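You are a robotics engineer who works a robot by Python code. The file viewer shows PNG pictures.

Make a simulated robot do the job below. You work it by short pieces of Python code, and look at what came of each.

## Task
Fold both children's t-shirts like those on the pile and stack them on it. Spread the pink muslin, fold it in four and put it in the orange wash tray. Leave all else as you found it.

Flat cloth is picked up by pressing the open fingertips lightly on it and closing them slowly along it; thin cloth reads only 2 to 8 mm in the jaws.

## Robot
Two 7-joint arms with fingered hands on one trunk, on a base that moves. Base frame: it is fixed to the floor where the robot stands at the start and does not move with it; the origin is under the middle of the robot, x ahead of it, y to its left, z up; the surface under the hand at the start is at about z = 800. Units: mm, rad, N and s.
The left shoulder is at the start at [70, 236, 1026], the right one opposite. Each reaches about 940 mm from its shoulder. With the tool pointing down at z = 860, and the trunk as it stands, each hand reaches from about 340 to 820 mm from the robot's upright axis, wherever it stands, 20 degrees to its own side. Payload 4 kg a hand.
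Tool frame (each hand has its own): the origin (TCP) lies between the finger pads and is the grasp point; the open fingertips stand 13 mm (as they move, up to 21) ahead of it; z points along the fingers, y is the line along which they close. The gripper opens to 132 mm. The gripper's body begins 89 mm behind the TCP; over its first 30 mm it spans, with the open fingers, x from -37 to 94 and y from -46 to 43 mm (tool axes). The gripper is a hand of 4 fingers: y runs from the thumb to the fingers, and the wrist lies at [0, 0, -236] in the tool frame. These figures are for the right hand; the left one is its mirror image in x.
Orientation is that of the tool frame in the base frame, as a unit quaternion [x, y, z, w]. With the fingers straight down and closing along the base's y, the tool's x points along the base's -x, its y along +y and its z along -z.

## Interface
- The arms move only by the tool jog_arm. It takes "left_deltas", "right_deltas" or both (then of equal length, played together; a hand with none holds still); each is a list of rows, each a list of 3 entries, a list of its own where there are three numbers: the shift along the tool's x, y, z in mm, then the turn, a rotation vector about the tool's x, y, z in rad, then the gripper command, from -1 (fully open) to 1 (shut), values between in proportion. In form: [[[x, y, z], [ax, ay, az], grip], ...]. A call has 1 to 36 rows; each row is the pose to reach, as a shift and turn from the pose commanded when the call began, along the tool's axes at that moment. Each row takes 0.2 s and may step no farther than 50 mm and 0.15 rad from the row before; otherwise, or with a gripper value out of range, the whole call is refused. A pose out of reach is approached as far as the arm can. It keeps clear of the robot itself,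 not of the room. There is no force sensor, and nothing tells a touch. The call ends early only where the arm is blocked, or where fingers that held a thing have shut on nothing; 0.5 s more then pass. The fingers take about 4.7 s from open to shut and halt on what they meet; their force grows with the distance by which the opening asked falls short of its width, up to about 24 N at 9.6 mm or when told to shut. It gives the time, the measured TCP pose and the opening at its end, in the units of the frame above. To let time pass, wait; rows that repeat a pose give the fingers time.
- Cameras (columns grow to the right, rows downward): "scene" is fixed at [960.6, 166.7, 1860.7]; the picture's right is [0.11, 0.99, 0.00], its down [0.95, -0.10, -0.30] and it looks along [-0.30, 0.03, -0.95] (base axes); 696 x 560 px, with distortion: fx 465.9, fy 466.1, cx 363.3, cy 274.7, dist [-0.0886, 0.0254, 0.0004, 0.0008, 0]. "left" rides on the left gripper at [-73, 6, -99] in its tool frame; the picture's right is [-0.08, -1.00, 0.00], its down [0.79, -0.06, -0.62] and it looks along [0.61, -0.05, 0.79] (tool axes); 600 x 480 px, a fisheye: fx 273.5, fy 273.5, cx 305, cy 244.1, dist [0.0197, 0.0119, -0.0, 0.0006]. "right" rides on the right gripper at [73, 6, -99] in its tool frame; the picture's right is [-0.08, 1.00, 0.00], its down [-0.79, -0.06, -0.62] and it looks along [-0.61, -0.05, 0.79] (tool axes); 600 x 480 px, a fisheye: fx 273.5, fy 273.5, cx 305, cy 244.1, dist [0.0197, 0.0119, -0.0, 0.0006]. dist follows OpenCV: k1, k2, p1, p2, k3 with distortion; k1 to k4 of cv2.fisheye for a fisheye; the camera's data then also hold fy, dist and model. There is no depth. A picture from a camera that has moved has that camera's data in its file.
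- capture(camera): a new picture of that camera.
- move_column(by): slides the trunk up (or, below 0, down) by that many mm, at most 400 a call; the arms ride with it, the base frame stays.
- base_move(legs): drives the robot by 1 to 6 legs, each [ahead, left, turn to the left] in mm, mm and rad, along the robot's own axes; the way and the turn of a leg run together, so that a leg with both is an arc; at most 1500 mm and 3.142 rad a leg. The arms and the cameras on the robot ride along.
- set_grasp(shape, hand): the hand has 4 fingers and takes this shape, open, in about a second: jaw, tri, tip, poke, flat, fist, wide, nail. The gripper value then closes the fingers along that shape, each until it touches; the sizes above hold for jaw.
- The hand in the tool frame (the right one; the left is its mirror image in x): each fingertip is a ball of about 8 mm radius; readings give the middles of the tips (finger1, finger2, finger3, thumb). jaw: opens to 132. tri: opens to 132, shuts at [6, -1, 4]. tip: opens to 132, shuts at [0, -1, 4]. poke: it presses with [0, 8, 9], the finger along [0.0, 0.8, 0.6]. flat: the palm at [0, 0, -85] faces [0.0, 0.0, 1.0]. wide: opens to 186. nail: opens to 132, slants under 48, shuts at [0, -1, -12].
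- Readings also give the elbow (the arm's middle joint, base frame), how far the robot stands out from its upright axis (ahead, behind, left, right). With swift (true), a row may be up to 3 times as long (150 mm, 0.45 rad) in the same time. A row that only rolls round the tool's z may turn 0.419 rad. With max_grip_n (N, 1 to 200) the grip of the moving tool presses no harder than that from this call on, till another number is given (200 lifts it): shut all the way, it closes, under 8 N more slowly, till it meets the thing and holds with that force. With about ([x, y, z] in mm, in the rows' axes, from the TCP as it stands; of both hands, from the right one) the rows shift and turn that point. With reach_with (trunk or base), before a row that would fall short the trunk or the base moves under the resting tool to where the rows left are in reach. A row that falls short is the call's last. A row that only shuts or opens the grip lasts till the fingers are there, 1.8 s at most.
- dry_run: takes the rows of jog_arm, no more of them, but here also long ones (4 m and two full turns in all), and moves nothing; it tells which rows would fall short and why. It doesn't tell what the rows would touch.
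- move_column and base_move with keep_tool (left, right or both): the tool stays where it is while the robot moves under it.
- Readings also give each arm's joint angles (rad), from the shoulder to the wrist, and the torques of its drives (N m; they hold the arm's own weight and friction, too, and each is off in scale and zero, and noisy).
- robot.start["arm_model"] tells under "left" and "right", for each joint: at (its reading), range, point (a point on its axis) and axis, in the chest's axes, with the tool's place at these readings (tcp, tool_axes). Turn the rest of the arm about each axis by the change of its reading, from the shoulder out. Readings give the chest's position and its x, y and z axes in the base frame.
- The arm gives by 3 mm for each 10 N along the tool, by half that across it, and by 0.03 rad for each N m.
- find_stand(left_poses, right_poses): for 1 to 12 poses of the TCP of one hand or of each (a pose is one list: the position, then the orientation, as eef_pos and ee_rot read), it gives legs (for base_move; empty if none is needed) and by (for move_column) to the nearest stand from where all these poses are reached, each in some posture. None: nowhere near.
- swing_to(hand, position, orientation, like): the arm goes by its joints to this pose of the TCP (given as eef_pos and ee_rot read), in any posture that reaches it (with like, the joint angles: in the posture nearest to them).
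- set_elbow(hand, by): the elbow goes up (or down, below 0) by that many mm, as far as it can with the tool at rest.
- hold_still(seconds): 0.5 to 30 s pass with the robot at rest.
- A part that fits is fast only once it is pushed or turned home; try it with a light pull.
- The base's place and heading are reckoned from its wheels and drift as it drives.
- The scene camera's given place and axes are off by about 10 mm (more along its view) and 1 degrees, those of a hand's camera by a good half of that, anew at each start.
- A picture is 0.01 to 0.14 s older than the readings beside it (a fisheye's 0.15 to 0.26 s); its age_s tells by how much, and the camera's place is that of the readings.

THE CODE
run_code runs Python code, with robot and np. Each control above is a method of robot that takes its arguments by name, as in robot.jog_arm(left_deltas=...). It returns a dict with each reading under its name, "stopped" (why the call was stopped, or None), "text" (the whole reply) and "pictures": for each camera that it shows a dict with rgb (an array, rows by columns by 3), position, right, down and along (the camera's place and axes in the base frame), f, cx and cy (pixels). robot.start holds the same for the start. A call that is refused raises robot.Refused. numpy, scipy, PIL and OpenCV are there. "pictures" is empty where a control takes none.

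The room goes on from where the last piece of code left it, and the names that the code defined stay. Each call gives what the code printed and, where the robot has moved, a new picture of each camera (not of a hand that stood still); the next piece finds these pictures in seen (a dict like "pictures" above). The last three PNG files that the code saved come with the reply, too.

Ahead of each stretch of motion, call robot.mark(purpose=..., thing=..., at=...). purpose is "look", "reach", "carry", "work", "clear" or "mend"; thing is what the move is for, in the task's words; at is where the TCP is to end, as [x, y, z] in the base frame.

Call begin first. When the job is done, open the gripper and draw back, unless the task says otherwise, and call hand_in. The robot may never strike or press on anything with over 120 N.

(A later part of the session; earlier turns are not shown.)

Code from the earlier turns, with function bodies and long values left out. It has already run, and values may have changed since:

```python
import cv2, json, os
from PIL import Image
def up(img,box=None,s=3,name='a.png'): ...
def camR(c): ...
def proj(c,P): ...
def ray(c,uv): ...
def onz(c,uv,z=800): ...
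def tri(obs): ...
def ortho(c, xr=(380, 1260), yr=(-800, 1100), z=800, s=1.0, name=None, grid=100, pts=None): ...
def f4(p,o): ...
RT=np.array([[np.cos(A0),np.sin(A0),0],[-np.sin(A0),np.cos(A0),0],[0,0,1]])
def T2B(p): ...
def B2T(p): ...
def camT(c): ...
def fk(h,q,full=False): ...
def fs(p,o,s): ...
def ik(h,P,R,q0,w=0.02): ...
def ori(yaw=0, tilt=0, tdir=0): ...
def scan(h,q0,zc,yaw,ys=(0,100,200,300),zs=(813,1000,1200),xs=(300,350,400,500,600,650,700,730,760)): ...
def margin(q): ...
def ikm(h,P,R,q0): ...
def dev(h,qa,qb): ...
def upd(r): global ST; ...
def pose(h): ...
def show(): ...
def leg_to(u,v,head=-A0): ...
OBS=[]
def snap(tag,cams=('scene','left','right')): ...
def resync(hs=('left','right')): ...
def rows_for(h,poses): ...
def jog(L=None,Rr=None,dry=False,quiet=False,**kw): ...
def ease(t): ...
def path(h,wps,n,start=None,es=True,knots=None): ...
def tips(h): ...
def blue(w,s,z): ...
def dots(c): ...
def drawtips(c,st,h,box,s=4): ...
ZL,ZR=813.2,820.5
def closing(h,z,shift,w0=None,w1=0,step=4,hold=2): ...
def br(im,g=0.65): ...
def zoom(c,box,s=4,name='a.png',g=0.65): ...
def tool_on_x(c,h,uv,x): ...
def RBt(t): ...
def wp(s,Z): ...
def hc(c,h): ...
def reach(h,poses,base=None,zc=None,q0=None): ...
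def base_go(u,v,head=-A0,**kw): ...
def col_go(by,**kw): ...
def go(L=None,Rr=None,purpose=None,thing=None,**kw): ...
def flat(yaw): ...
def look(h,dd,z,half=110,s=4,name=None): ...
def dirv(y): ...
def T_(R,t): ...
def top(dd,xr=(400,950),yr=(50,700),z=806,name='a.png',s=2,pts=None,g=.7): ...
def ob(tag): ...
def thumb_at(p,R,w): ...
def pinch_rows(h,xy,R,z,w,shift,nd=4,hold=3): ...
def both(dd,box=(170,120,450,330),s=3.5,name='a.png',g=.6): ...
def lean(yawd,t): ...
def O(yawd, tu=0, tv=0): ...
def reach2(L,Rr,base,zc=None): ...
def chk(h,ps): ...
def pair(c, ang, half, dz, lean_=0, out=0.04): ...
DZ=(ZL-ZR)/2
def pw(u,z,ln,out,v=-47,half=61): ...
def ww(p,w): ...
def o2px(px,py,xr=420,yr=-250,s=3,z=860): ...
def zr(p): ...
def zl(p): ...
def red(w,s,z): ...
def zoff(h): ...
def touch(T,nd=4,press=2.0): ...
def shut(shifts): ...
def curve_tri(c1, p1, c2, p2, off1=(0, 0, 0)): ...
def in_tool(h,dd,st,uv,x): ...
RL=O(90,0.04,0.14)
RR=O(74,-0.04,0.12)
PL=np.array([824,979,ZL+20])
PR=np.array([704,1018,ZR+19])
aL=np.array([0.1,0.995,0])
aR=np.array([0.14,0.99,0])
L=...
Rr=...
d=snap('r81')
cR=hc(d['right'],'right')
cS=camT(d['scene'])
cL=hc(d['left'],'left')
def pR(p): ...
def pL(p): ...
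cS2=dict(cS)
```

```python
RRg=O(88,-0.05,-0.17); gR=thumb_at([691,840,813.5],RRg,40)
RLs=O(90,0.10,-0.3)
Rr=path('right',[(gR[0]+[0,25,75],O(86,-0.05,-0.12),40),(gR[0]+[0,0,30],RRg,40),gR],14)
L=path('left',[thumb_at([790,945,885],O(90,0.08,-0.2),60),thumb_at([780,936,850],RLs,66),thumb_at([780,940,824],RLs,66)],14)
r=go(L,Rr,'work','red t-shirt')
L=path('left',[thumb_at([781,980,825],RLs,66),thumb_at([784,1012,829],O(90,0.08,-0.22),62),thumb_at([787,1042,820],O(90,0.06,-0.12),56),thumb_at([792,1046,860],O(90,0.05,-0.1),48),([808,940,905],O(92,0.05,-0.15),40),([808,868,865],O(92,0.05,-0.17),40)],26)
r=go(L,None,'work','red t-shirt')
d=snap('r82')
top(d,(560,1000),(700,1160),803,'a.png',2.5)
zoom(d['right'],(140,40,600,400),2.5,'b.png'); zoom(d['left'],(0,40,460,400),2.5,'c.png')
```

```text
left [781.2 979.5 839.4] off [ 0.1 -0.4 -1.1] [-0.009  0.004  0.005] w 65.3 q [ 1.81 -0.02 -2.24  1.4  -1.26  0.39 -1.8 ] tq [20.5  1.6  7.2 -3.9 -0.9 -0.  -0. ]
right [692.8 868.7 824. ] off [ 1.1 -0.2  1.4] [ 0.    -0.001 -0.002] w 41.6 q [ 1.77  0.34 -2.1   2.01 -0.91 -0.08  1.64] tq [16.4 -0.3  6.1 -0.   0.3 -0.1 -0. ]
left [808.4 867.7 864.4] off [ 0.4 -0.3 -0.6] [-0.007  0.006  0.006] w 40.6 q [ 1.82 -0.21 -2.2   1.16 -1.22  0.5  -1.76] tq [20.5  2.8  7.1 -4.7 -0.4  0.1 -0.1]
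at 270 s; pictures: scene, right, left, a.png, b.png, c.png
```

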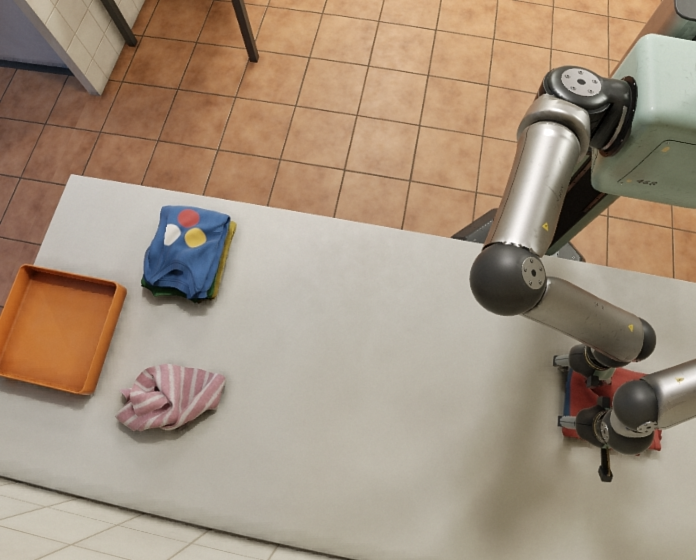

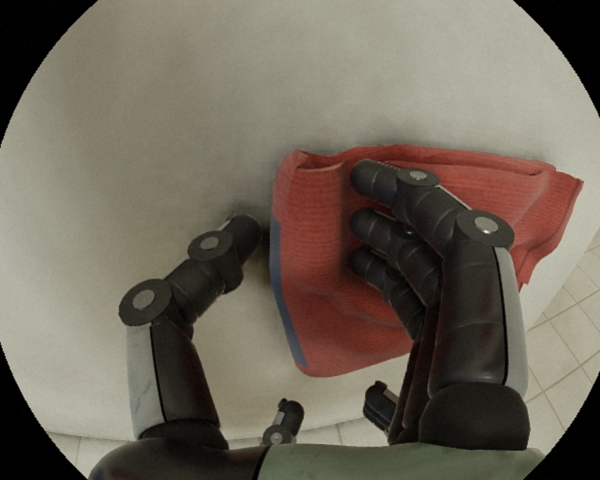

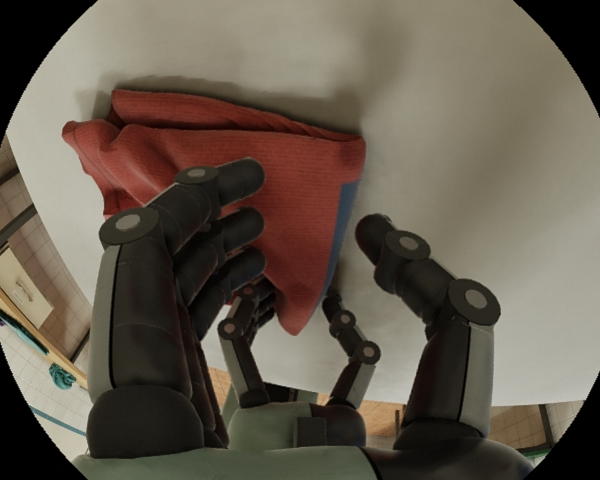

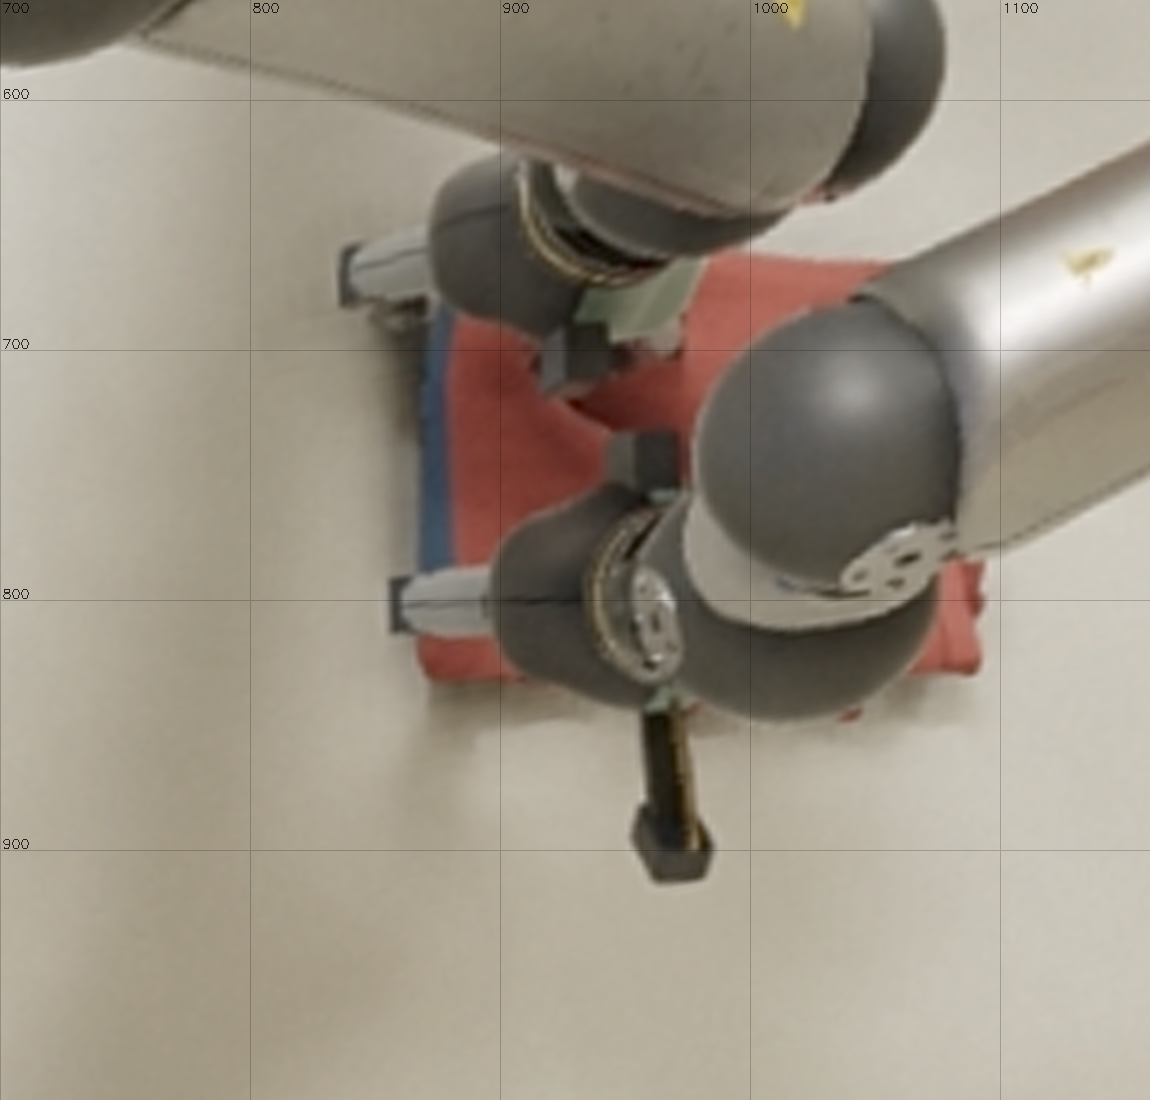

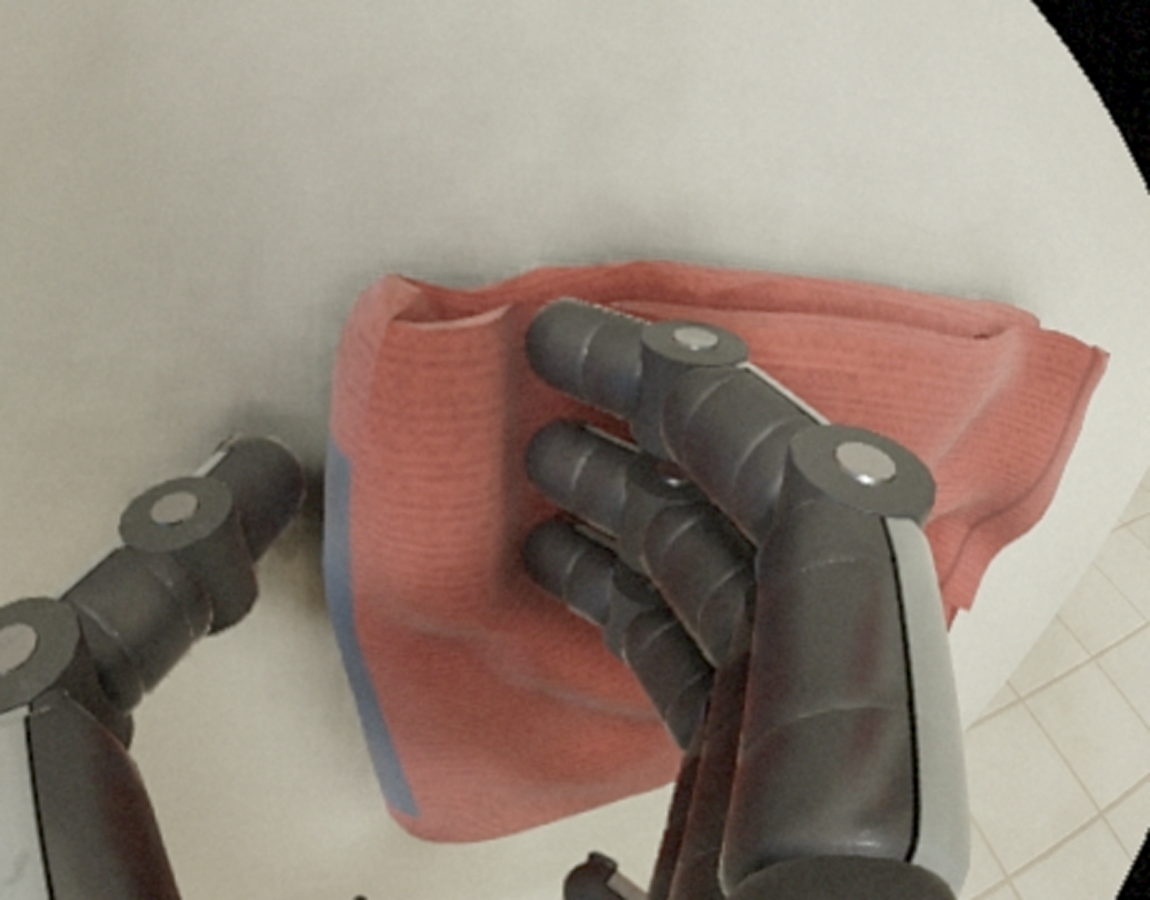

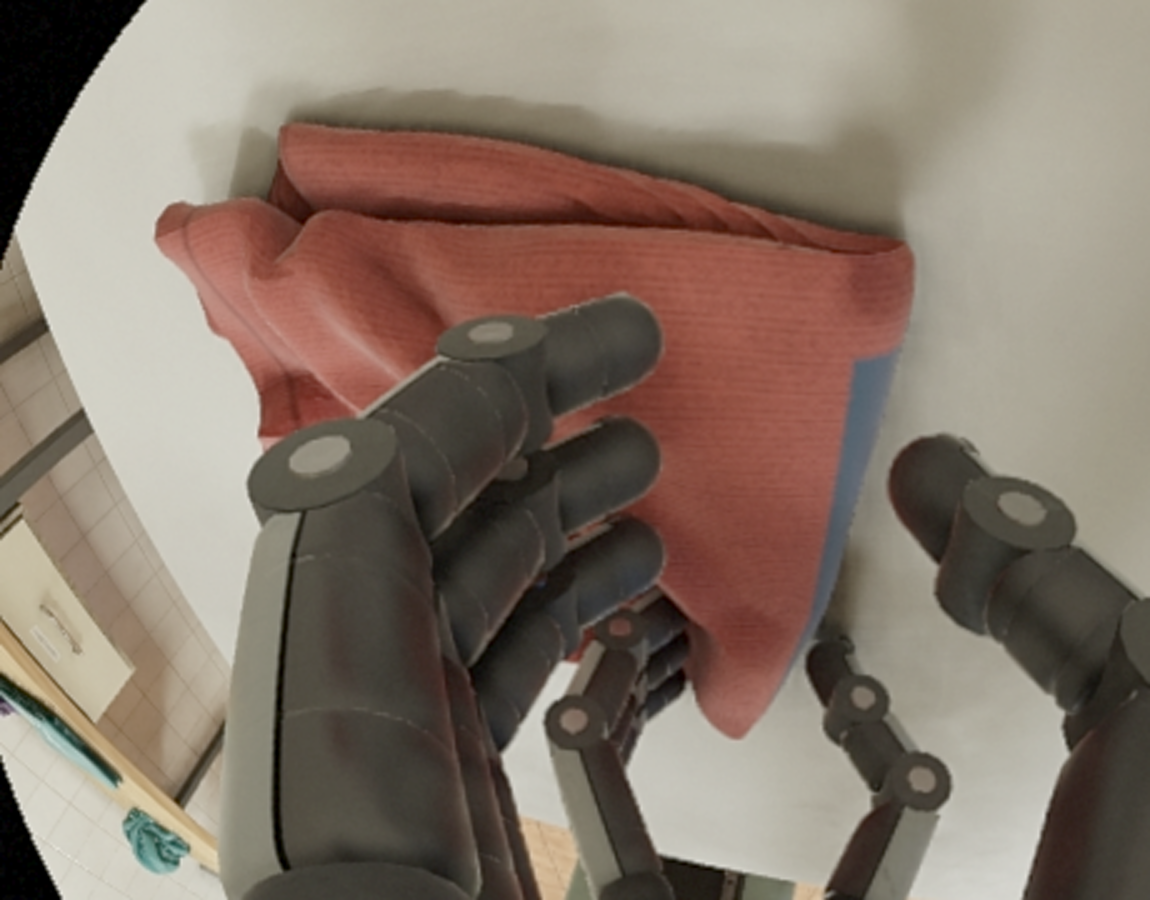

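```python
ortho({**hc(d['right'],'right'),'rgb':br(d['right']['rgb'])},xr=(620,900),yr=(800,1120),z=818,s=3,name='a.png',grid=20,pts=tips('right')@(RT.T@pose('right')[1]).T+B2T(pose('right')[0]))
ortho({**hc(d['left'],'left'),'rgb':br(d['left']['rgb'])},xr=(620,900),yr=(800,1120),z=812,s=3,name='b.png',grid=20,pts=tips('left')@(RT.T@pose('left')[1]).T+B2T(pose('left')[0]))
print([o[0] for o in OBS])
```

```text
['start', 'swing', 'stand1', 'pre1', 'b1', 'b2', 'b3', 'b4', 'b5', 'b6', 'b7', 'b8', 'b9', 'b10', 'b11', 'b12', 'b13', 'b14', 'b15', 'b16', 'b17', 'b18', 'b19', 'b20', 'b21', 'b22', 'b23', 'b23b', 'b24', 'b25', 'b26', 'b27', 'r0', 'r1', 'r2', 'r3', 'r4', 'r5', 'r6', 'r7', 'r8', 'r9', 'r10', 'r70', 'r71', 'r72', 'r73', 'r74', 'r74l', 'r75', 'r76', 'r77', 'r78', 'r79', 'r80', 'r81', 'r82']
at 270 s; pictures: a.png, b.png
```

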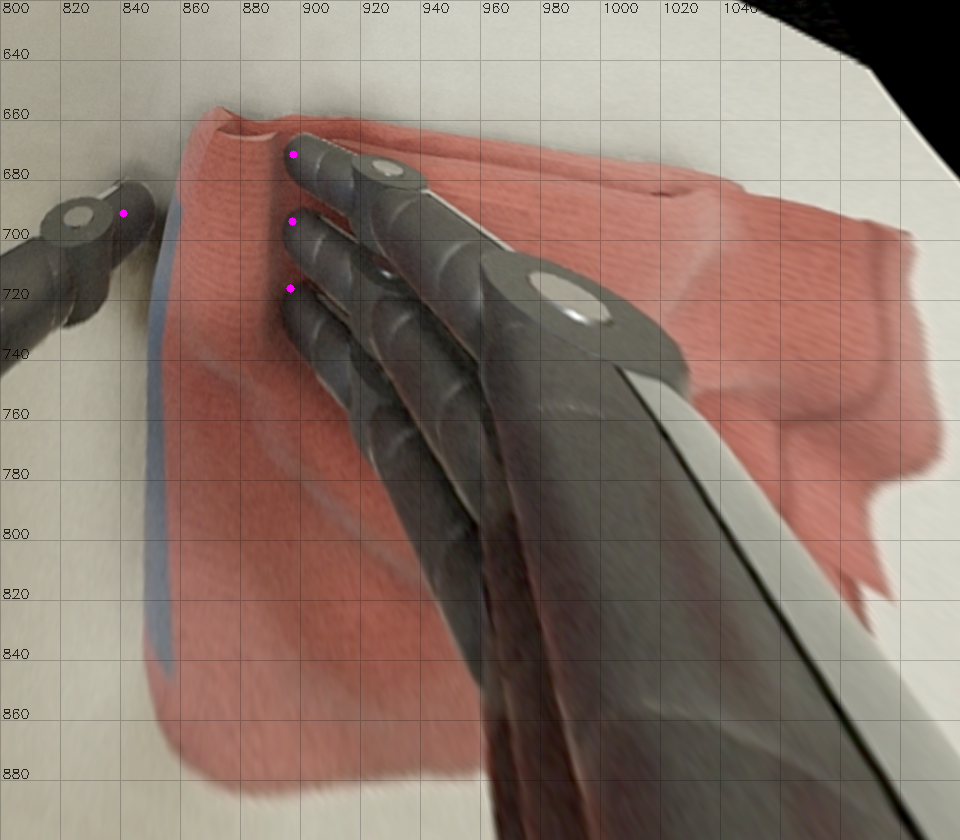

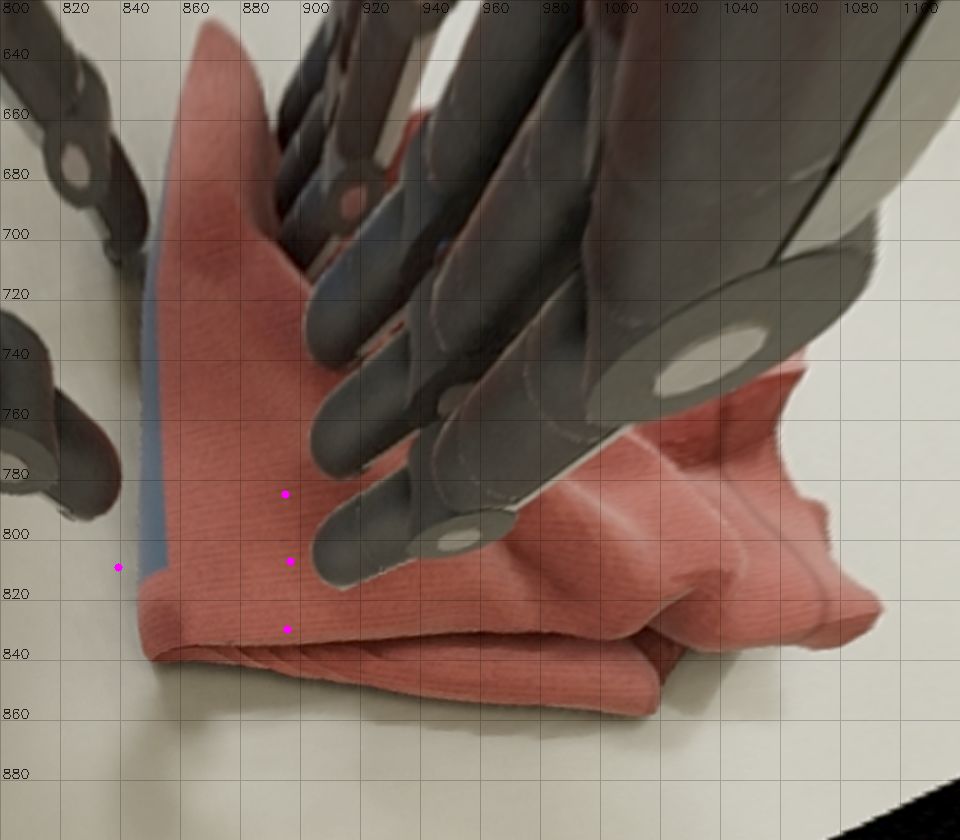

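```python
RLg=O(90,0.05,-0.17); gL=thumb_at([806,837,805.5],RLg,40)
L=path('left',[gL],6)
r=go(L,None,'reach','red t-shirt')
shut({'left':12,'right':12})
d=snap('r83')
both(d,(150,100,450,350),3,'a.png')
```

```text
left [807.6 865.1 816.6] off [ 1.3 -0.8  2.1] [-0.001 -0.002  0.004] w 40.6 q [ 1.67 -0.23 -2.16  1.05 -1.26  0.38 -1.86] tq [17.9  1.2  6.  -3.6  0.2 -0.2 -0.1]
left [807.6 876.7 816.8] off [ 1.2 -1.2  2.3] [ 0.003 -0.001  0.006] w 12.9 q [ 1.68 -0.19 -2.15  1.09 -1.25  0.36 -1.85] tq [16.9  0.6  5.2 -3.5 -0.   0.  -0.1]
right [693.3 879.7 824.4] off [ 1.2 -1.2  1.8] [ 0.002 -0.002 -0.004] w 10.9 q [ 1.76  0.31 -2.09  1.99 -0.91 -0.08  1.65] tq [16.9 -0.2  6.5  0.6  0.4  0.2  0. ]
left [[-23.4, 11.5, 3.7], [0.2, 13.8, 4.2], [23.5, 11.5, 4.1], [0.2, -8.7, -0.3]]
right [[23.3, 8.5, 4.0], [0.0, 15.6, 5.2], [-23.0, 11.2, 3.6], [-0.3, -10.2, 1.4]]
at 276 s; pictures: scene, right, left, a.png
```

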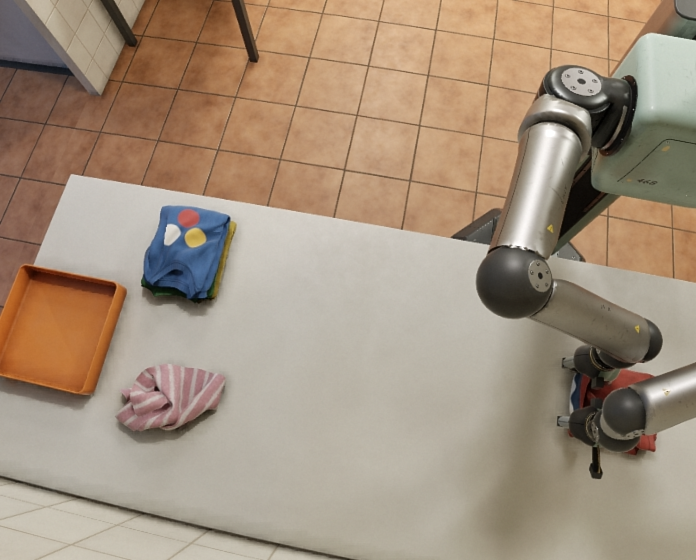

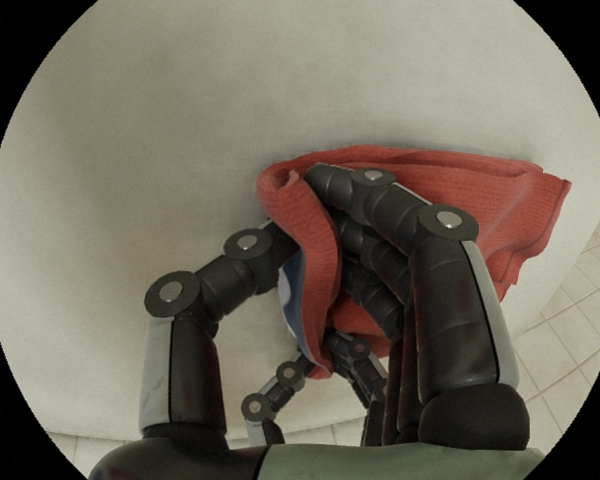

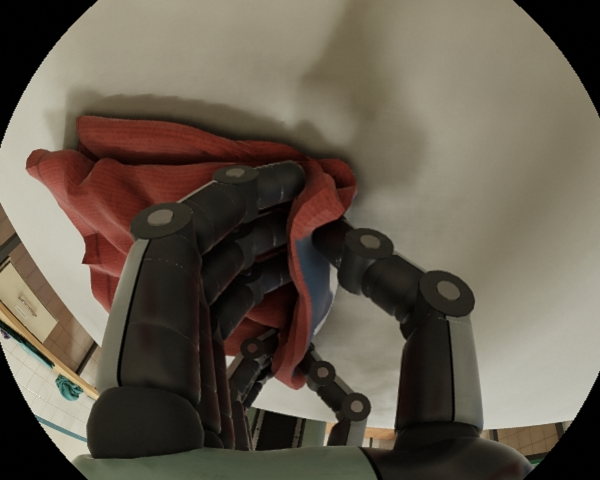

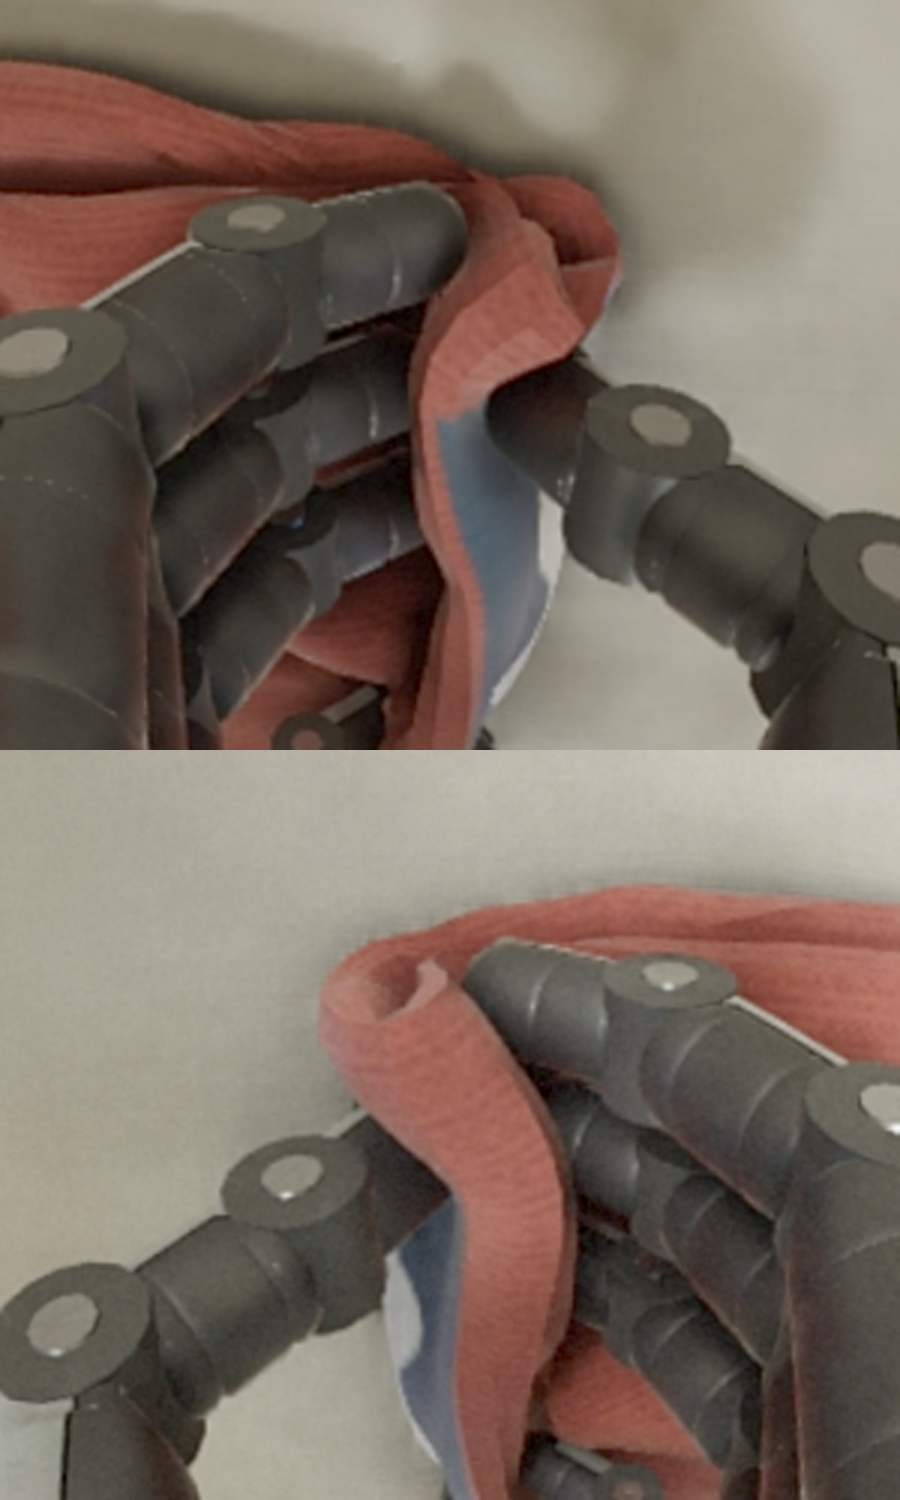

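```python
ims=[]
for tag in ['b20','b21','b22','b23','b24','b25','b26','b27']:
    o=[o for o in OBS if o[0]==tag][-1]; st=o[1]
    x,y,th=st['robot x, y, heading']
    print(tag,B2T([x,y,0]).round(0)[:2],B2T(np.array(st['left_eef_pos'])).round(0),B2T(np.array(st['right_eef_pos'])).round(0),st['left_grip_width'],st['right_grip_width'],round(st['chest position'][2]),list(o[2].keys()))
    if 'right' in o[2]: im=br(o[2]['right']['rgb'],.65)
    else: im=br(o[2]['left']['rgb'],.65)
    im=cv2.resize(im,(450,360)); cv2.putText(im,tag,(5,20),0,0.7,(255,255,0),2); ims.append(im)
Image.fromarray(np.vstack([np.hstack(ims[:4]),np.hstack(ims[4:])])).save('a.png')
ims=[]
for tag in ['b21','b22','b23','b24','b25','b26','b27','r0']:
    o=[o for o in OBS if o[0]==tag][-1]
    if 'scene' in o[2]: ims.append(ortho({**camT(o[2]['scene']),'rgb':br(o[2]['scene']['rgb'],.8)},xr=(420,820),yr=(-220,130),z=850,s=1.2))
    else: ims.append(np.zeros_like(ims[0]))
Image.fromarray(np.vstack([np.hstack(ims[:4]),np.hstack(ims[4:])])).save('b.png')
```

```text
b20 [164. 449.] [696. 408. 860.] [578. 408. 867.] 38.6 39.3 1223 ['scene', 'left', 'right']
b21 [164. 449.] [696. 401. 817.] [582. 406. 825.] 38.9 39.6 1224 ['scene', 'left', 'right']
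b22 [164. 449.] [696. 412. 817.] [583. 418. 826.] 12.5 10.2 1224 ['scene', 'left', 'right']
b23 [164. 449.] [ 652.  507. 1111.] [ 647.  383. 1117.] 8.2 5.0 1223 ['scene', 'left', 'right']
b24 [ 64. -41.] [ 550.   19. 1110.] [ 546. -105. 1117.] 8.2 5.0 1223 ['scene', 'left', 'right']
b25 [ 64. -41.] [514.  12. 878.] [ 514. -110.  883.] 7.6 4.6 1223 ['scene', 'left', 'right']
b26 [ 64. -41.] [475.  21. 965.] [ 473. -120.  969.] 40.3 40.6 1222 ['scene', 'left', 'right']
b27 [ 64. -41.] [476.  20. 965.] [ 689. -107.  978.] 40.3 13.2 1223 ['scene', 'left', 'right']
at 276 s; pictures: a.png, b.png
```

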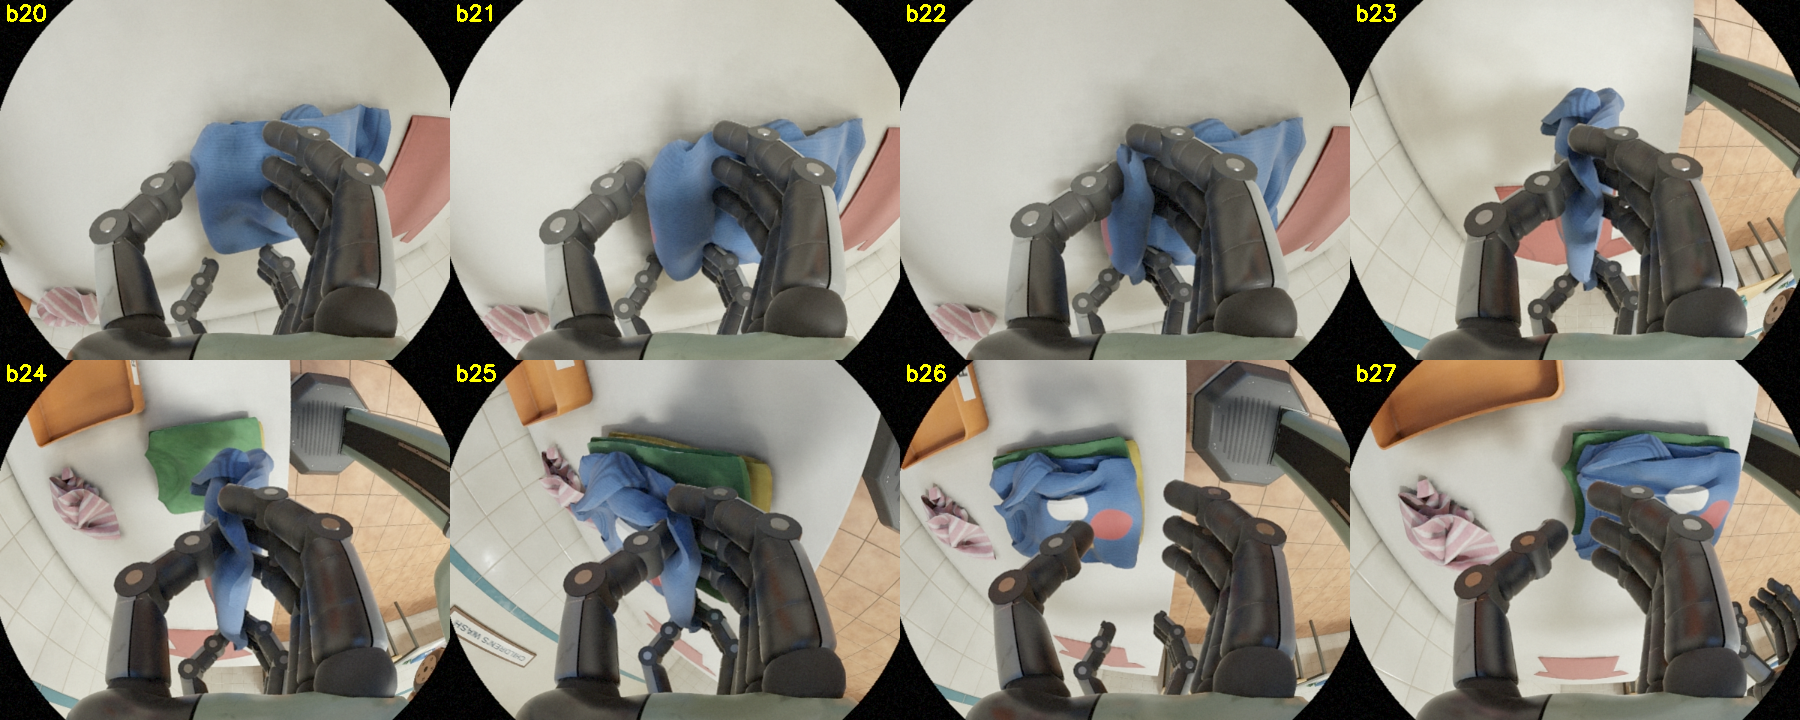

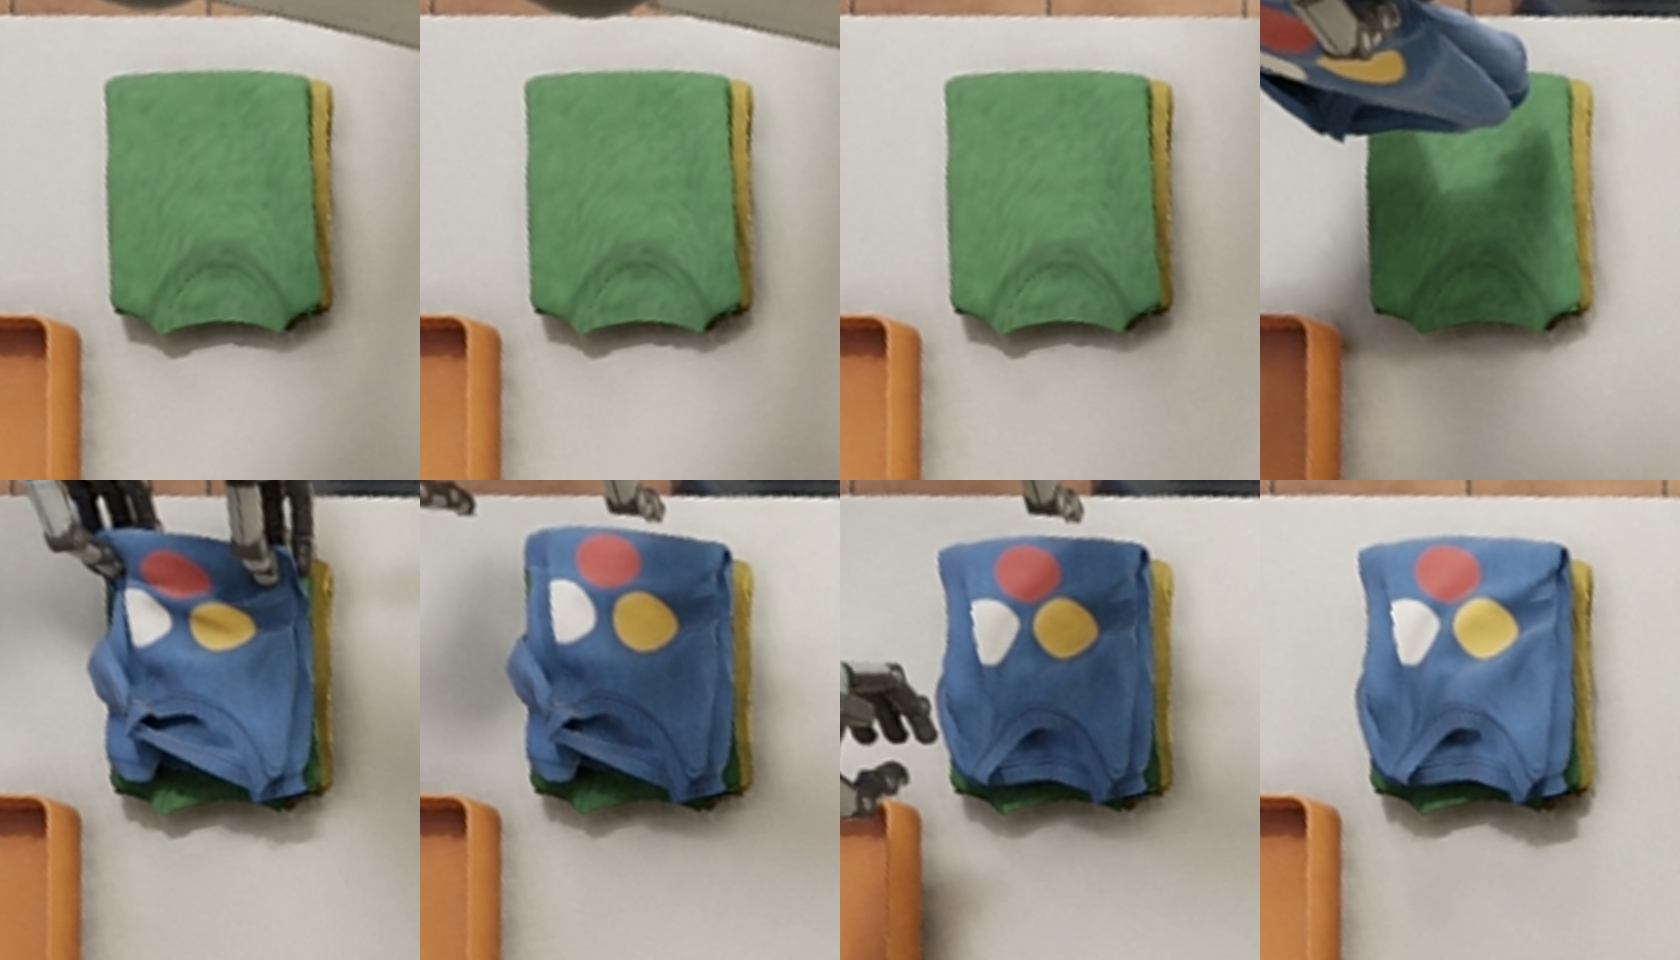

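```python
W=[pair([750,895,880],0,57.5,DZ,-0.1,0.05),pair([752,935,985],0,58,DZ,0.0,0.05),pair([750,935,1085],0.15,58,DZ,0,0.05),pair([748,915,1140],0.8,59,DZ,0,0.05),pair([748,896,1150],np.pi/2,60,DZ,0.0,0.05)]
reach2([w[0] for w in W],[w[1] for w in W],(258,896))
kn=[0,0.14,0.33,0.52,0.76,1]
L=path('left',[w[0] for w in W],34,knots=kn); Rr=path('right',[w[1] for w in W],34,knots=kn)
print(np.round([np.linalg.norm(a[0]-b[0]) for a,b in zip(L,Rr)]))
r=go(L,Rr,'carry','red t-shirt')
d=snap('r84')
Image.fromarray(np.hstack([br(d['left']['rgb'],.65),br(d['right']['rgb'],.65)])).save('a.png')
```

```text
left e0.0 m0.32 j7 -1.8 right e0.0 m0.41 j7 1.7 gap 100.0
 left e0.0 m0.37 j7 -1.8 right e0.0 m0.40 j7 1.8 gap 106.0
 left e0.0 m0.35 j7 -1.7 right e0.0 m0.39 j7 1.6 gap 92.0
 left e0.0 m0.34 j7 -1.0 right e0.0 m0.35 j7 0.8 gap 106.0
 left e0.0 m0.33 j7 -0.1 right e0.0 m0.33 j7 -0.2 gap 126.0
[115. 115. 115. 115. 115. 115. 115. 115. 116. 116. 116. 116. 116. 116.
 116. 116. 116. 116. 115. 115. 115. 116. 118. 118. 118. 117. 116. 116.
 116. 116. 117. 118. 119. 120.]
left [ 748.8  956.9 1145.9] off [ 0.8  0.9 -0.4] [-0.008  0.003  0.003] w 5.6 q [ 2.44  0.31 -2.02  1.74 -1.21  0.79 -0.16] tq [16.1  1.   7.  -7.1 -0.5  0.2 -0.1]
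right [ 747.3  835.6 1154.2] off [-0.7 -0.4  0.5] [ 0.005 -0.003 -0.   ] w 9.2 q [ 2.53  0.28 -2.12  1.76 -1.1   0.85 -0.12] tq [16.2  1.7  5.1 -5.3 -0.3  0.   0. ]
at 285 s; pictures: scene, right, left, a.png
```

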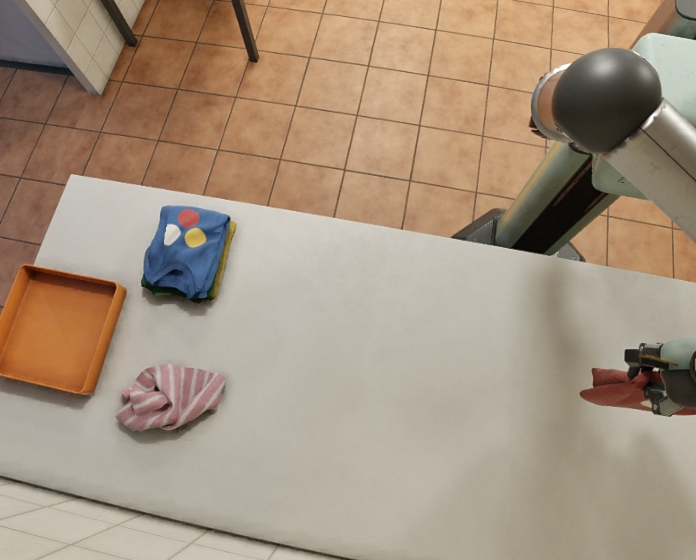

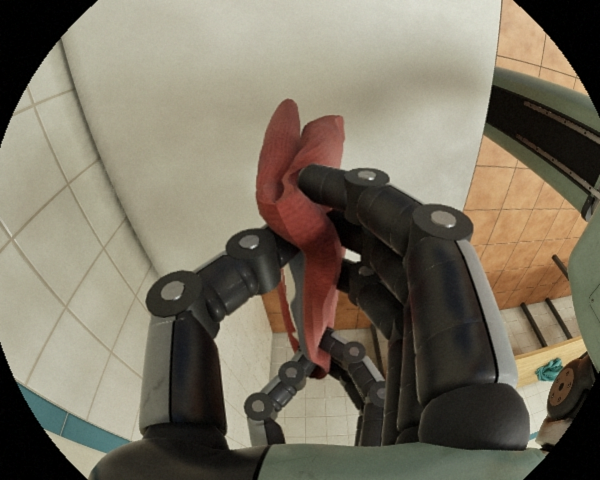

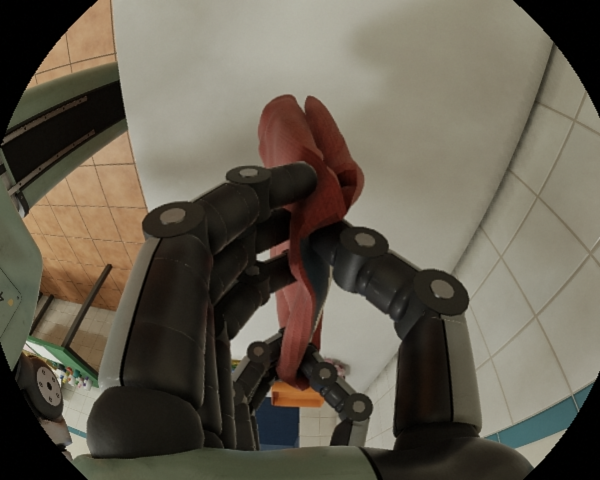

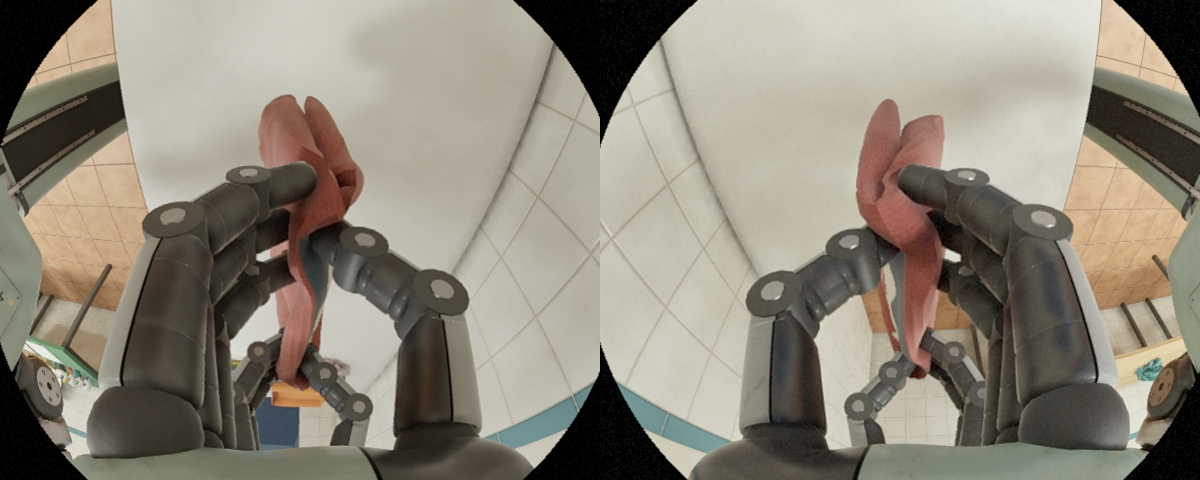

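```python
robot.mark(purpose='carry',thing='red t-shirt',at=T2B([580,-45,1150]).round(0).tolist())
r=base_go(75,-50); print(r['stopped']); show()
d=snap('r85')
zoom(d['scene'],(40,100,280,340),4,'a.png',.7)
Image.fromarray(np.hstack([br(d['left']['rgb'],.65),br(d['right']['rgb'],.65)])).resize((1800,720),Image.BICUBIC).save('b.png')
```

```text
base [ 72.9 -40.    0. ] 0.005
None
left T [ 567.7   25.1 1145.6] w 5.3 q [ 2.44  0.31 -2.03  1.74 -1.21  0.79 -0.16] z [-0.003 -0.058 -0.998] y [-1.    -0.007  0.003]
right T [ 567.4  -96.4 1154. ] w 9.2 q [ 2.52  0.28 -2.12  1.76 -1.1   0.85 -0.12] z [ 0.003  0.055 -0.998] y [-1.    -0.005 -0.004]
base [58.5, -59.1, -0.283] chest [65.8, -60.3, 1221.0] t 289.9
at 290 s; pictures: scene, right, left, a.png, b.png
```

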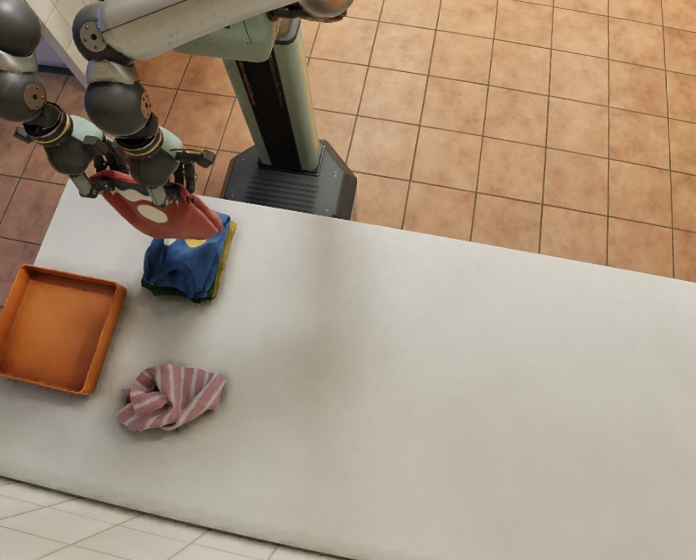

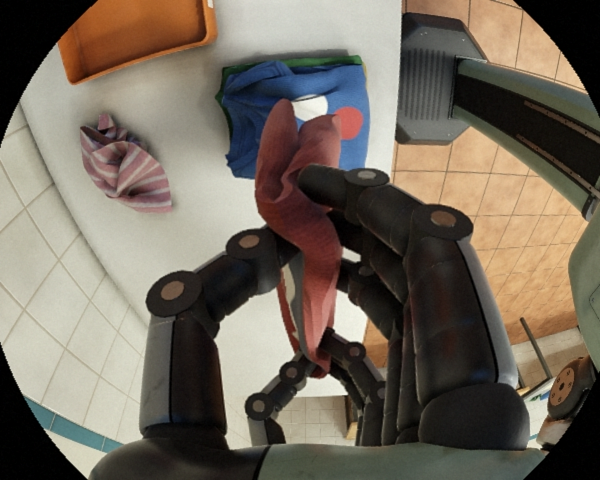

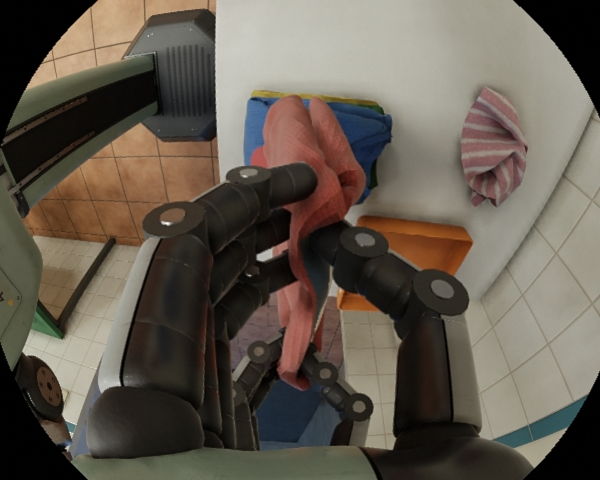

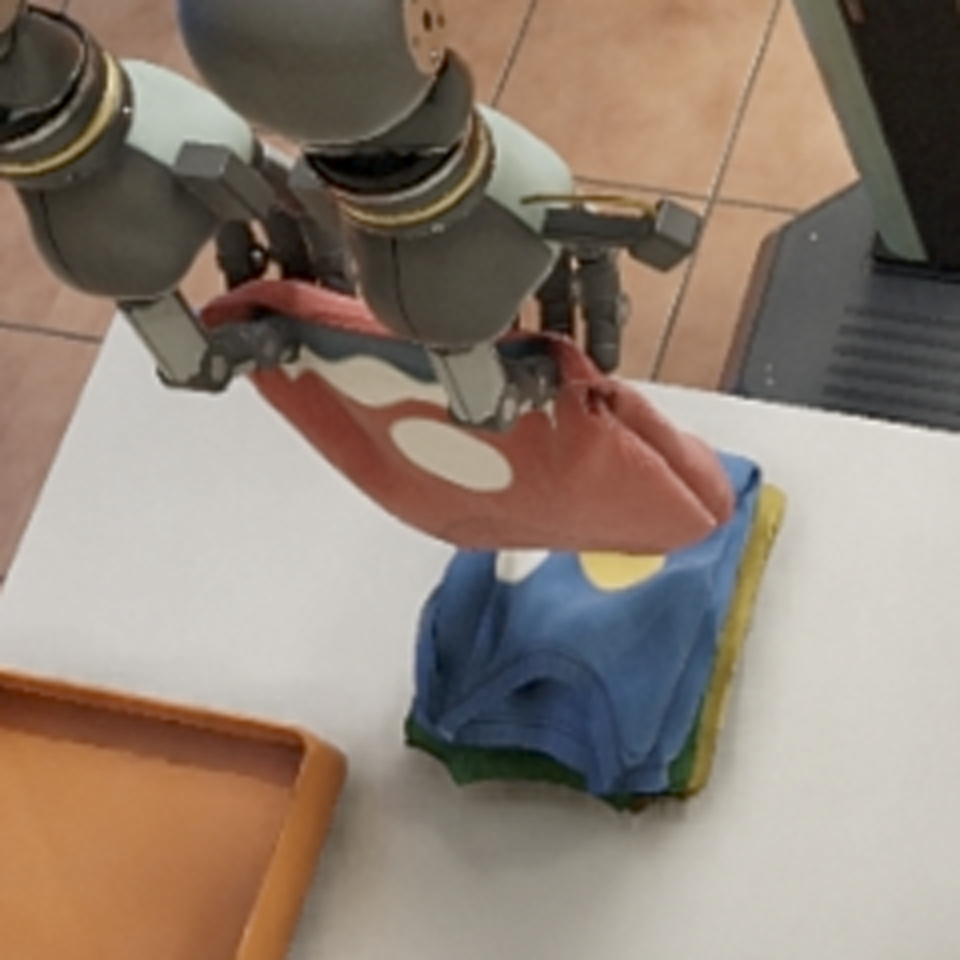

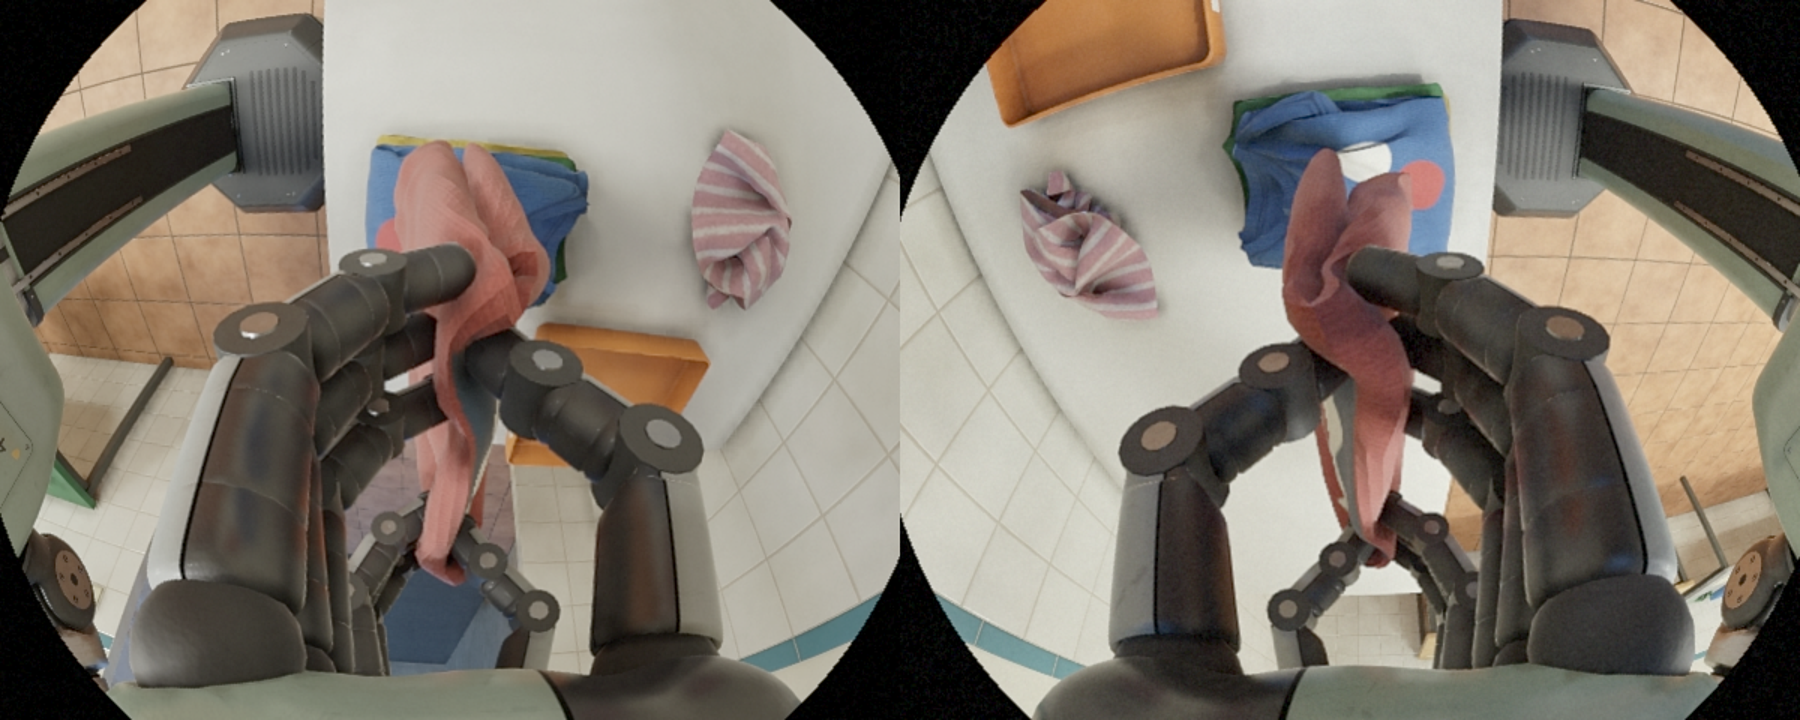

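```python
cR=hc(d['right'],'right'); cS=camT(d['scene']); cL=hc(d['left'],'left')
a=ortho({**cR,'rgb':br(d['right']['rgb'])},xr=(420,780),yr=(-220,120),z=848,s=2.5,name='a.png',grid=20)
b=ortho({**cL,'rgb':br(d['left']['rgb'])},xr=(420,780),yr=(-220,120),z=842,s=2.5,name='b.png',grid=20)
top(ob('r84') if isinstance(ob('r84'),dict) else ob('r84')[2],(420,780),(-220,120),842,'c.png',2.5)
```

```text
at 290 s; pictures: a.png, b.png, c.png
```

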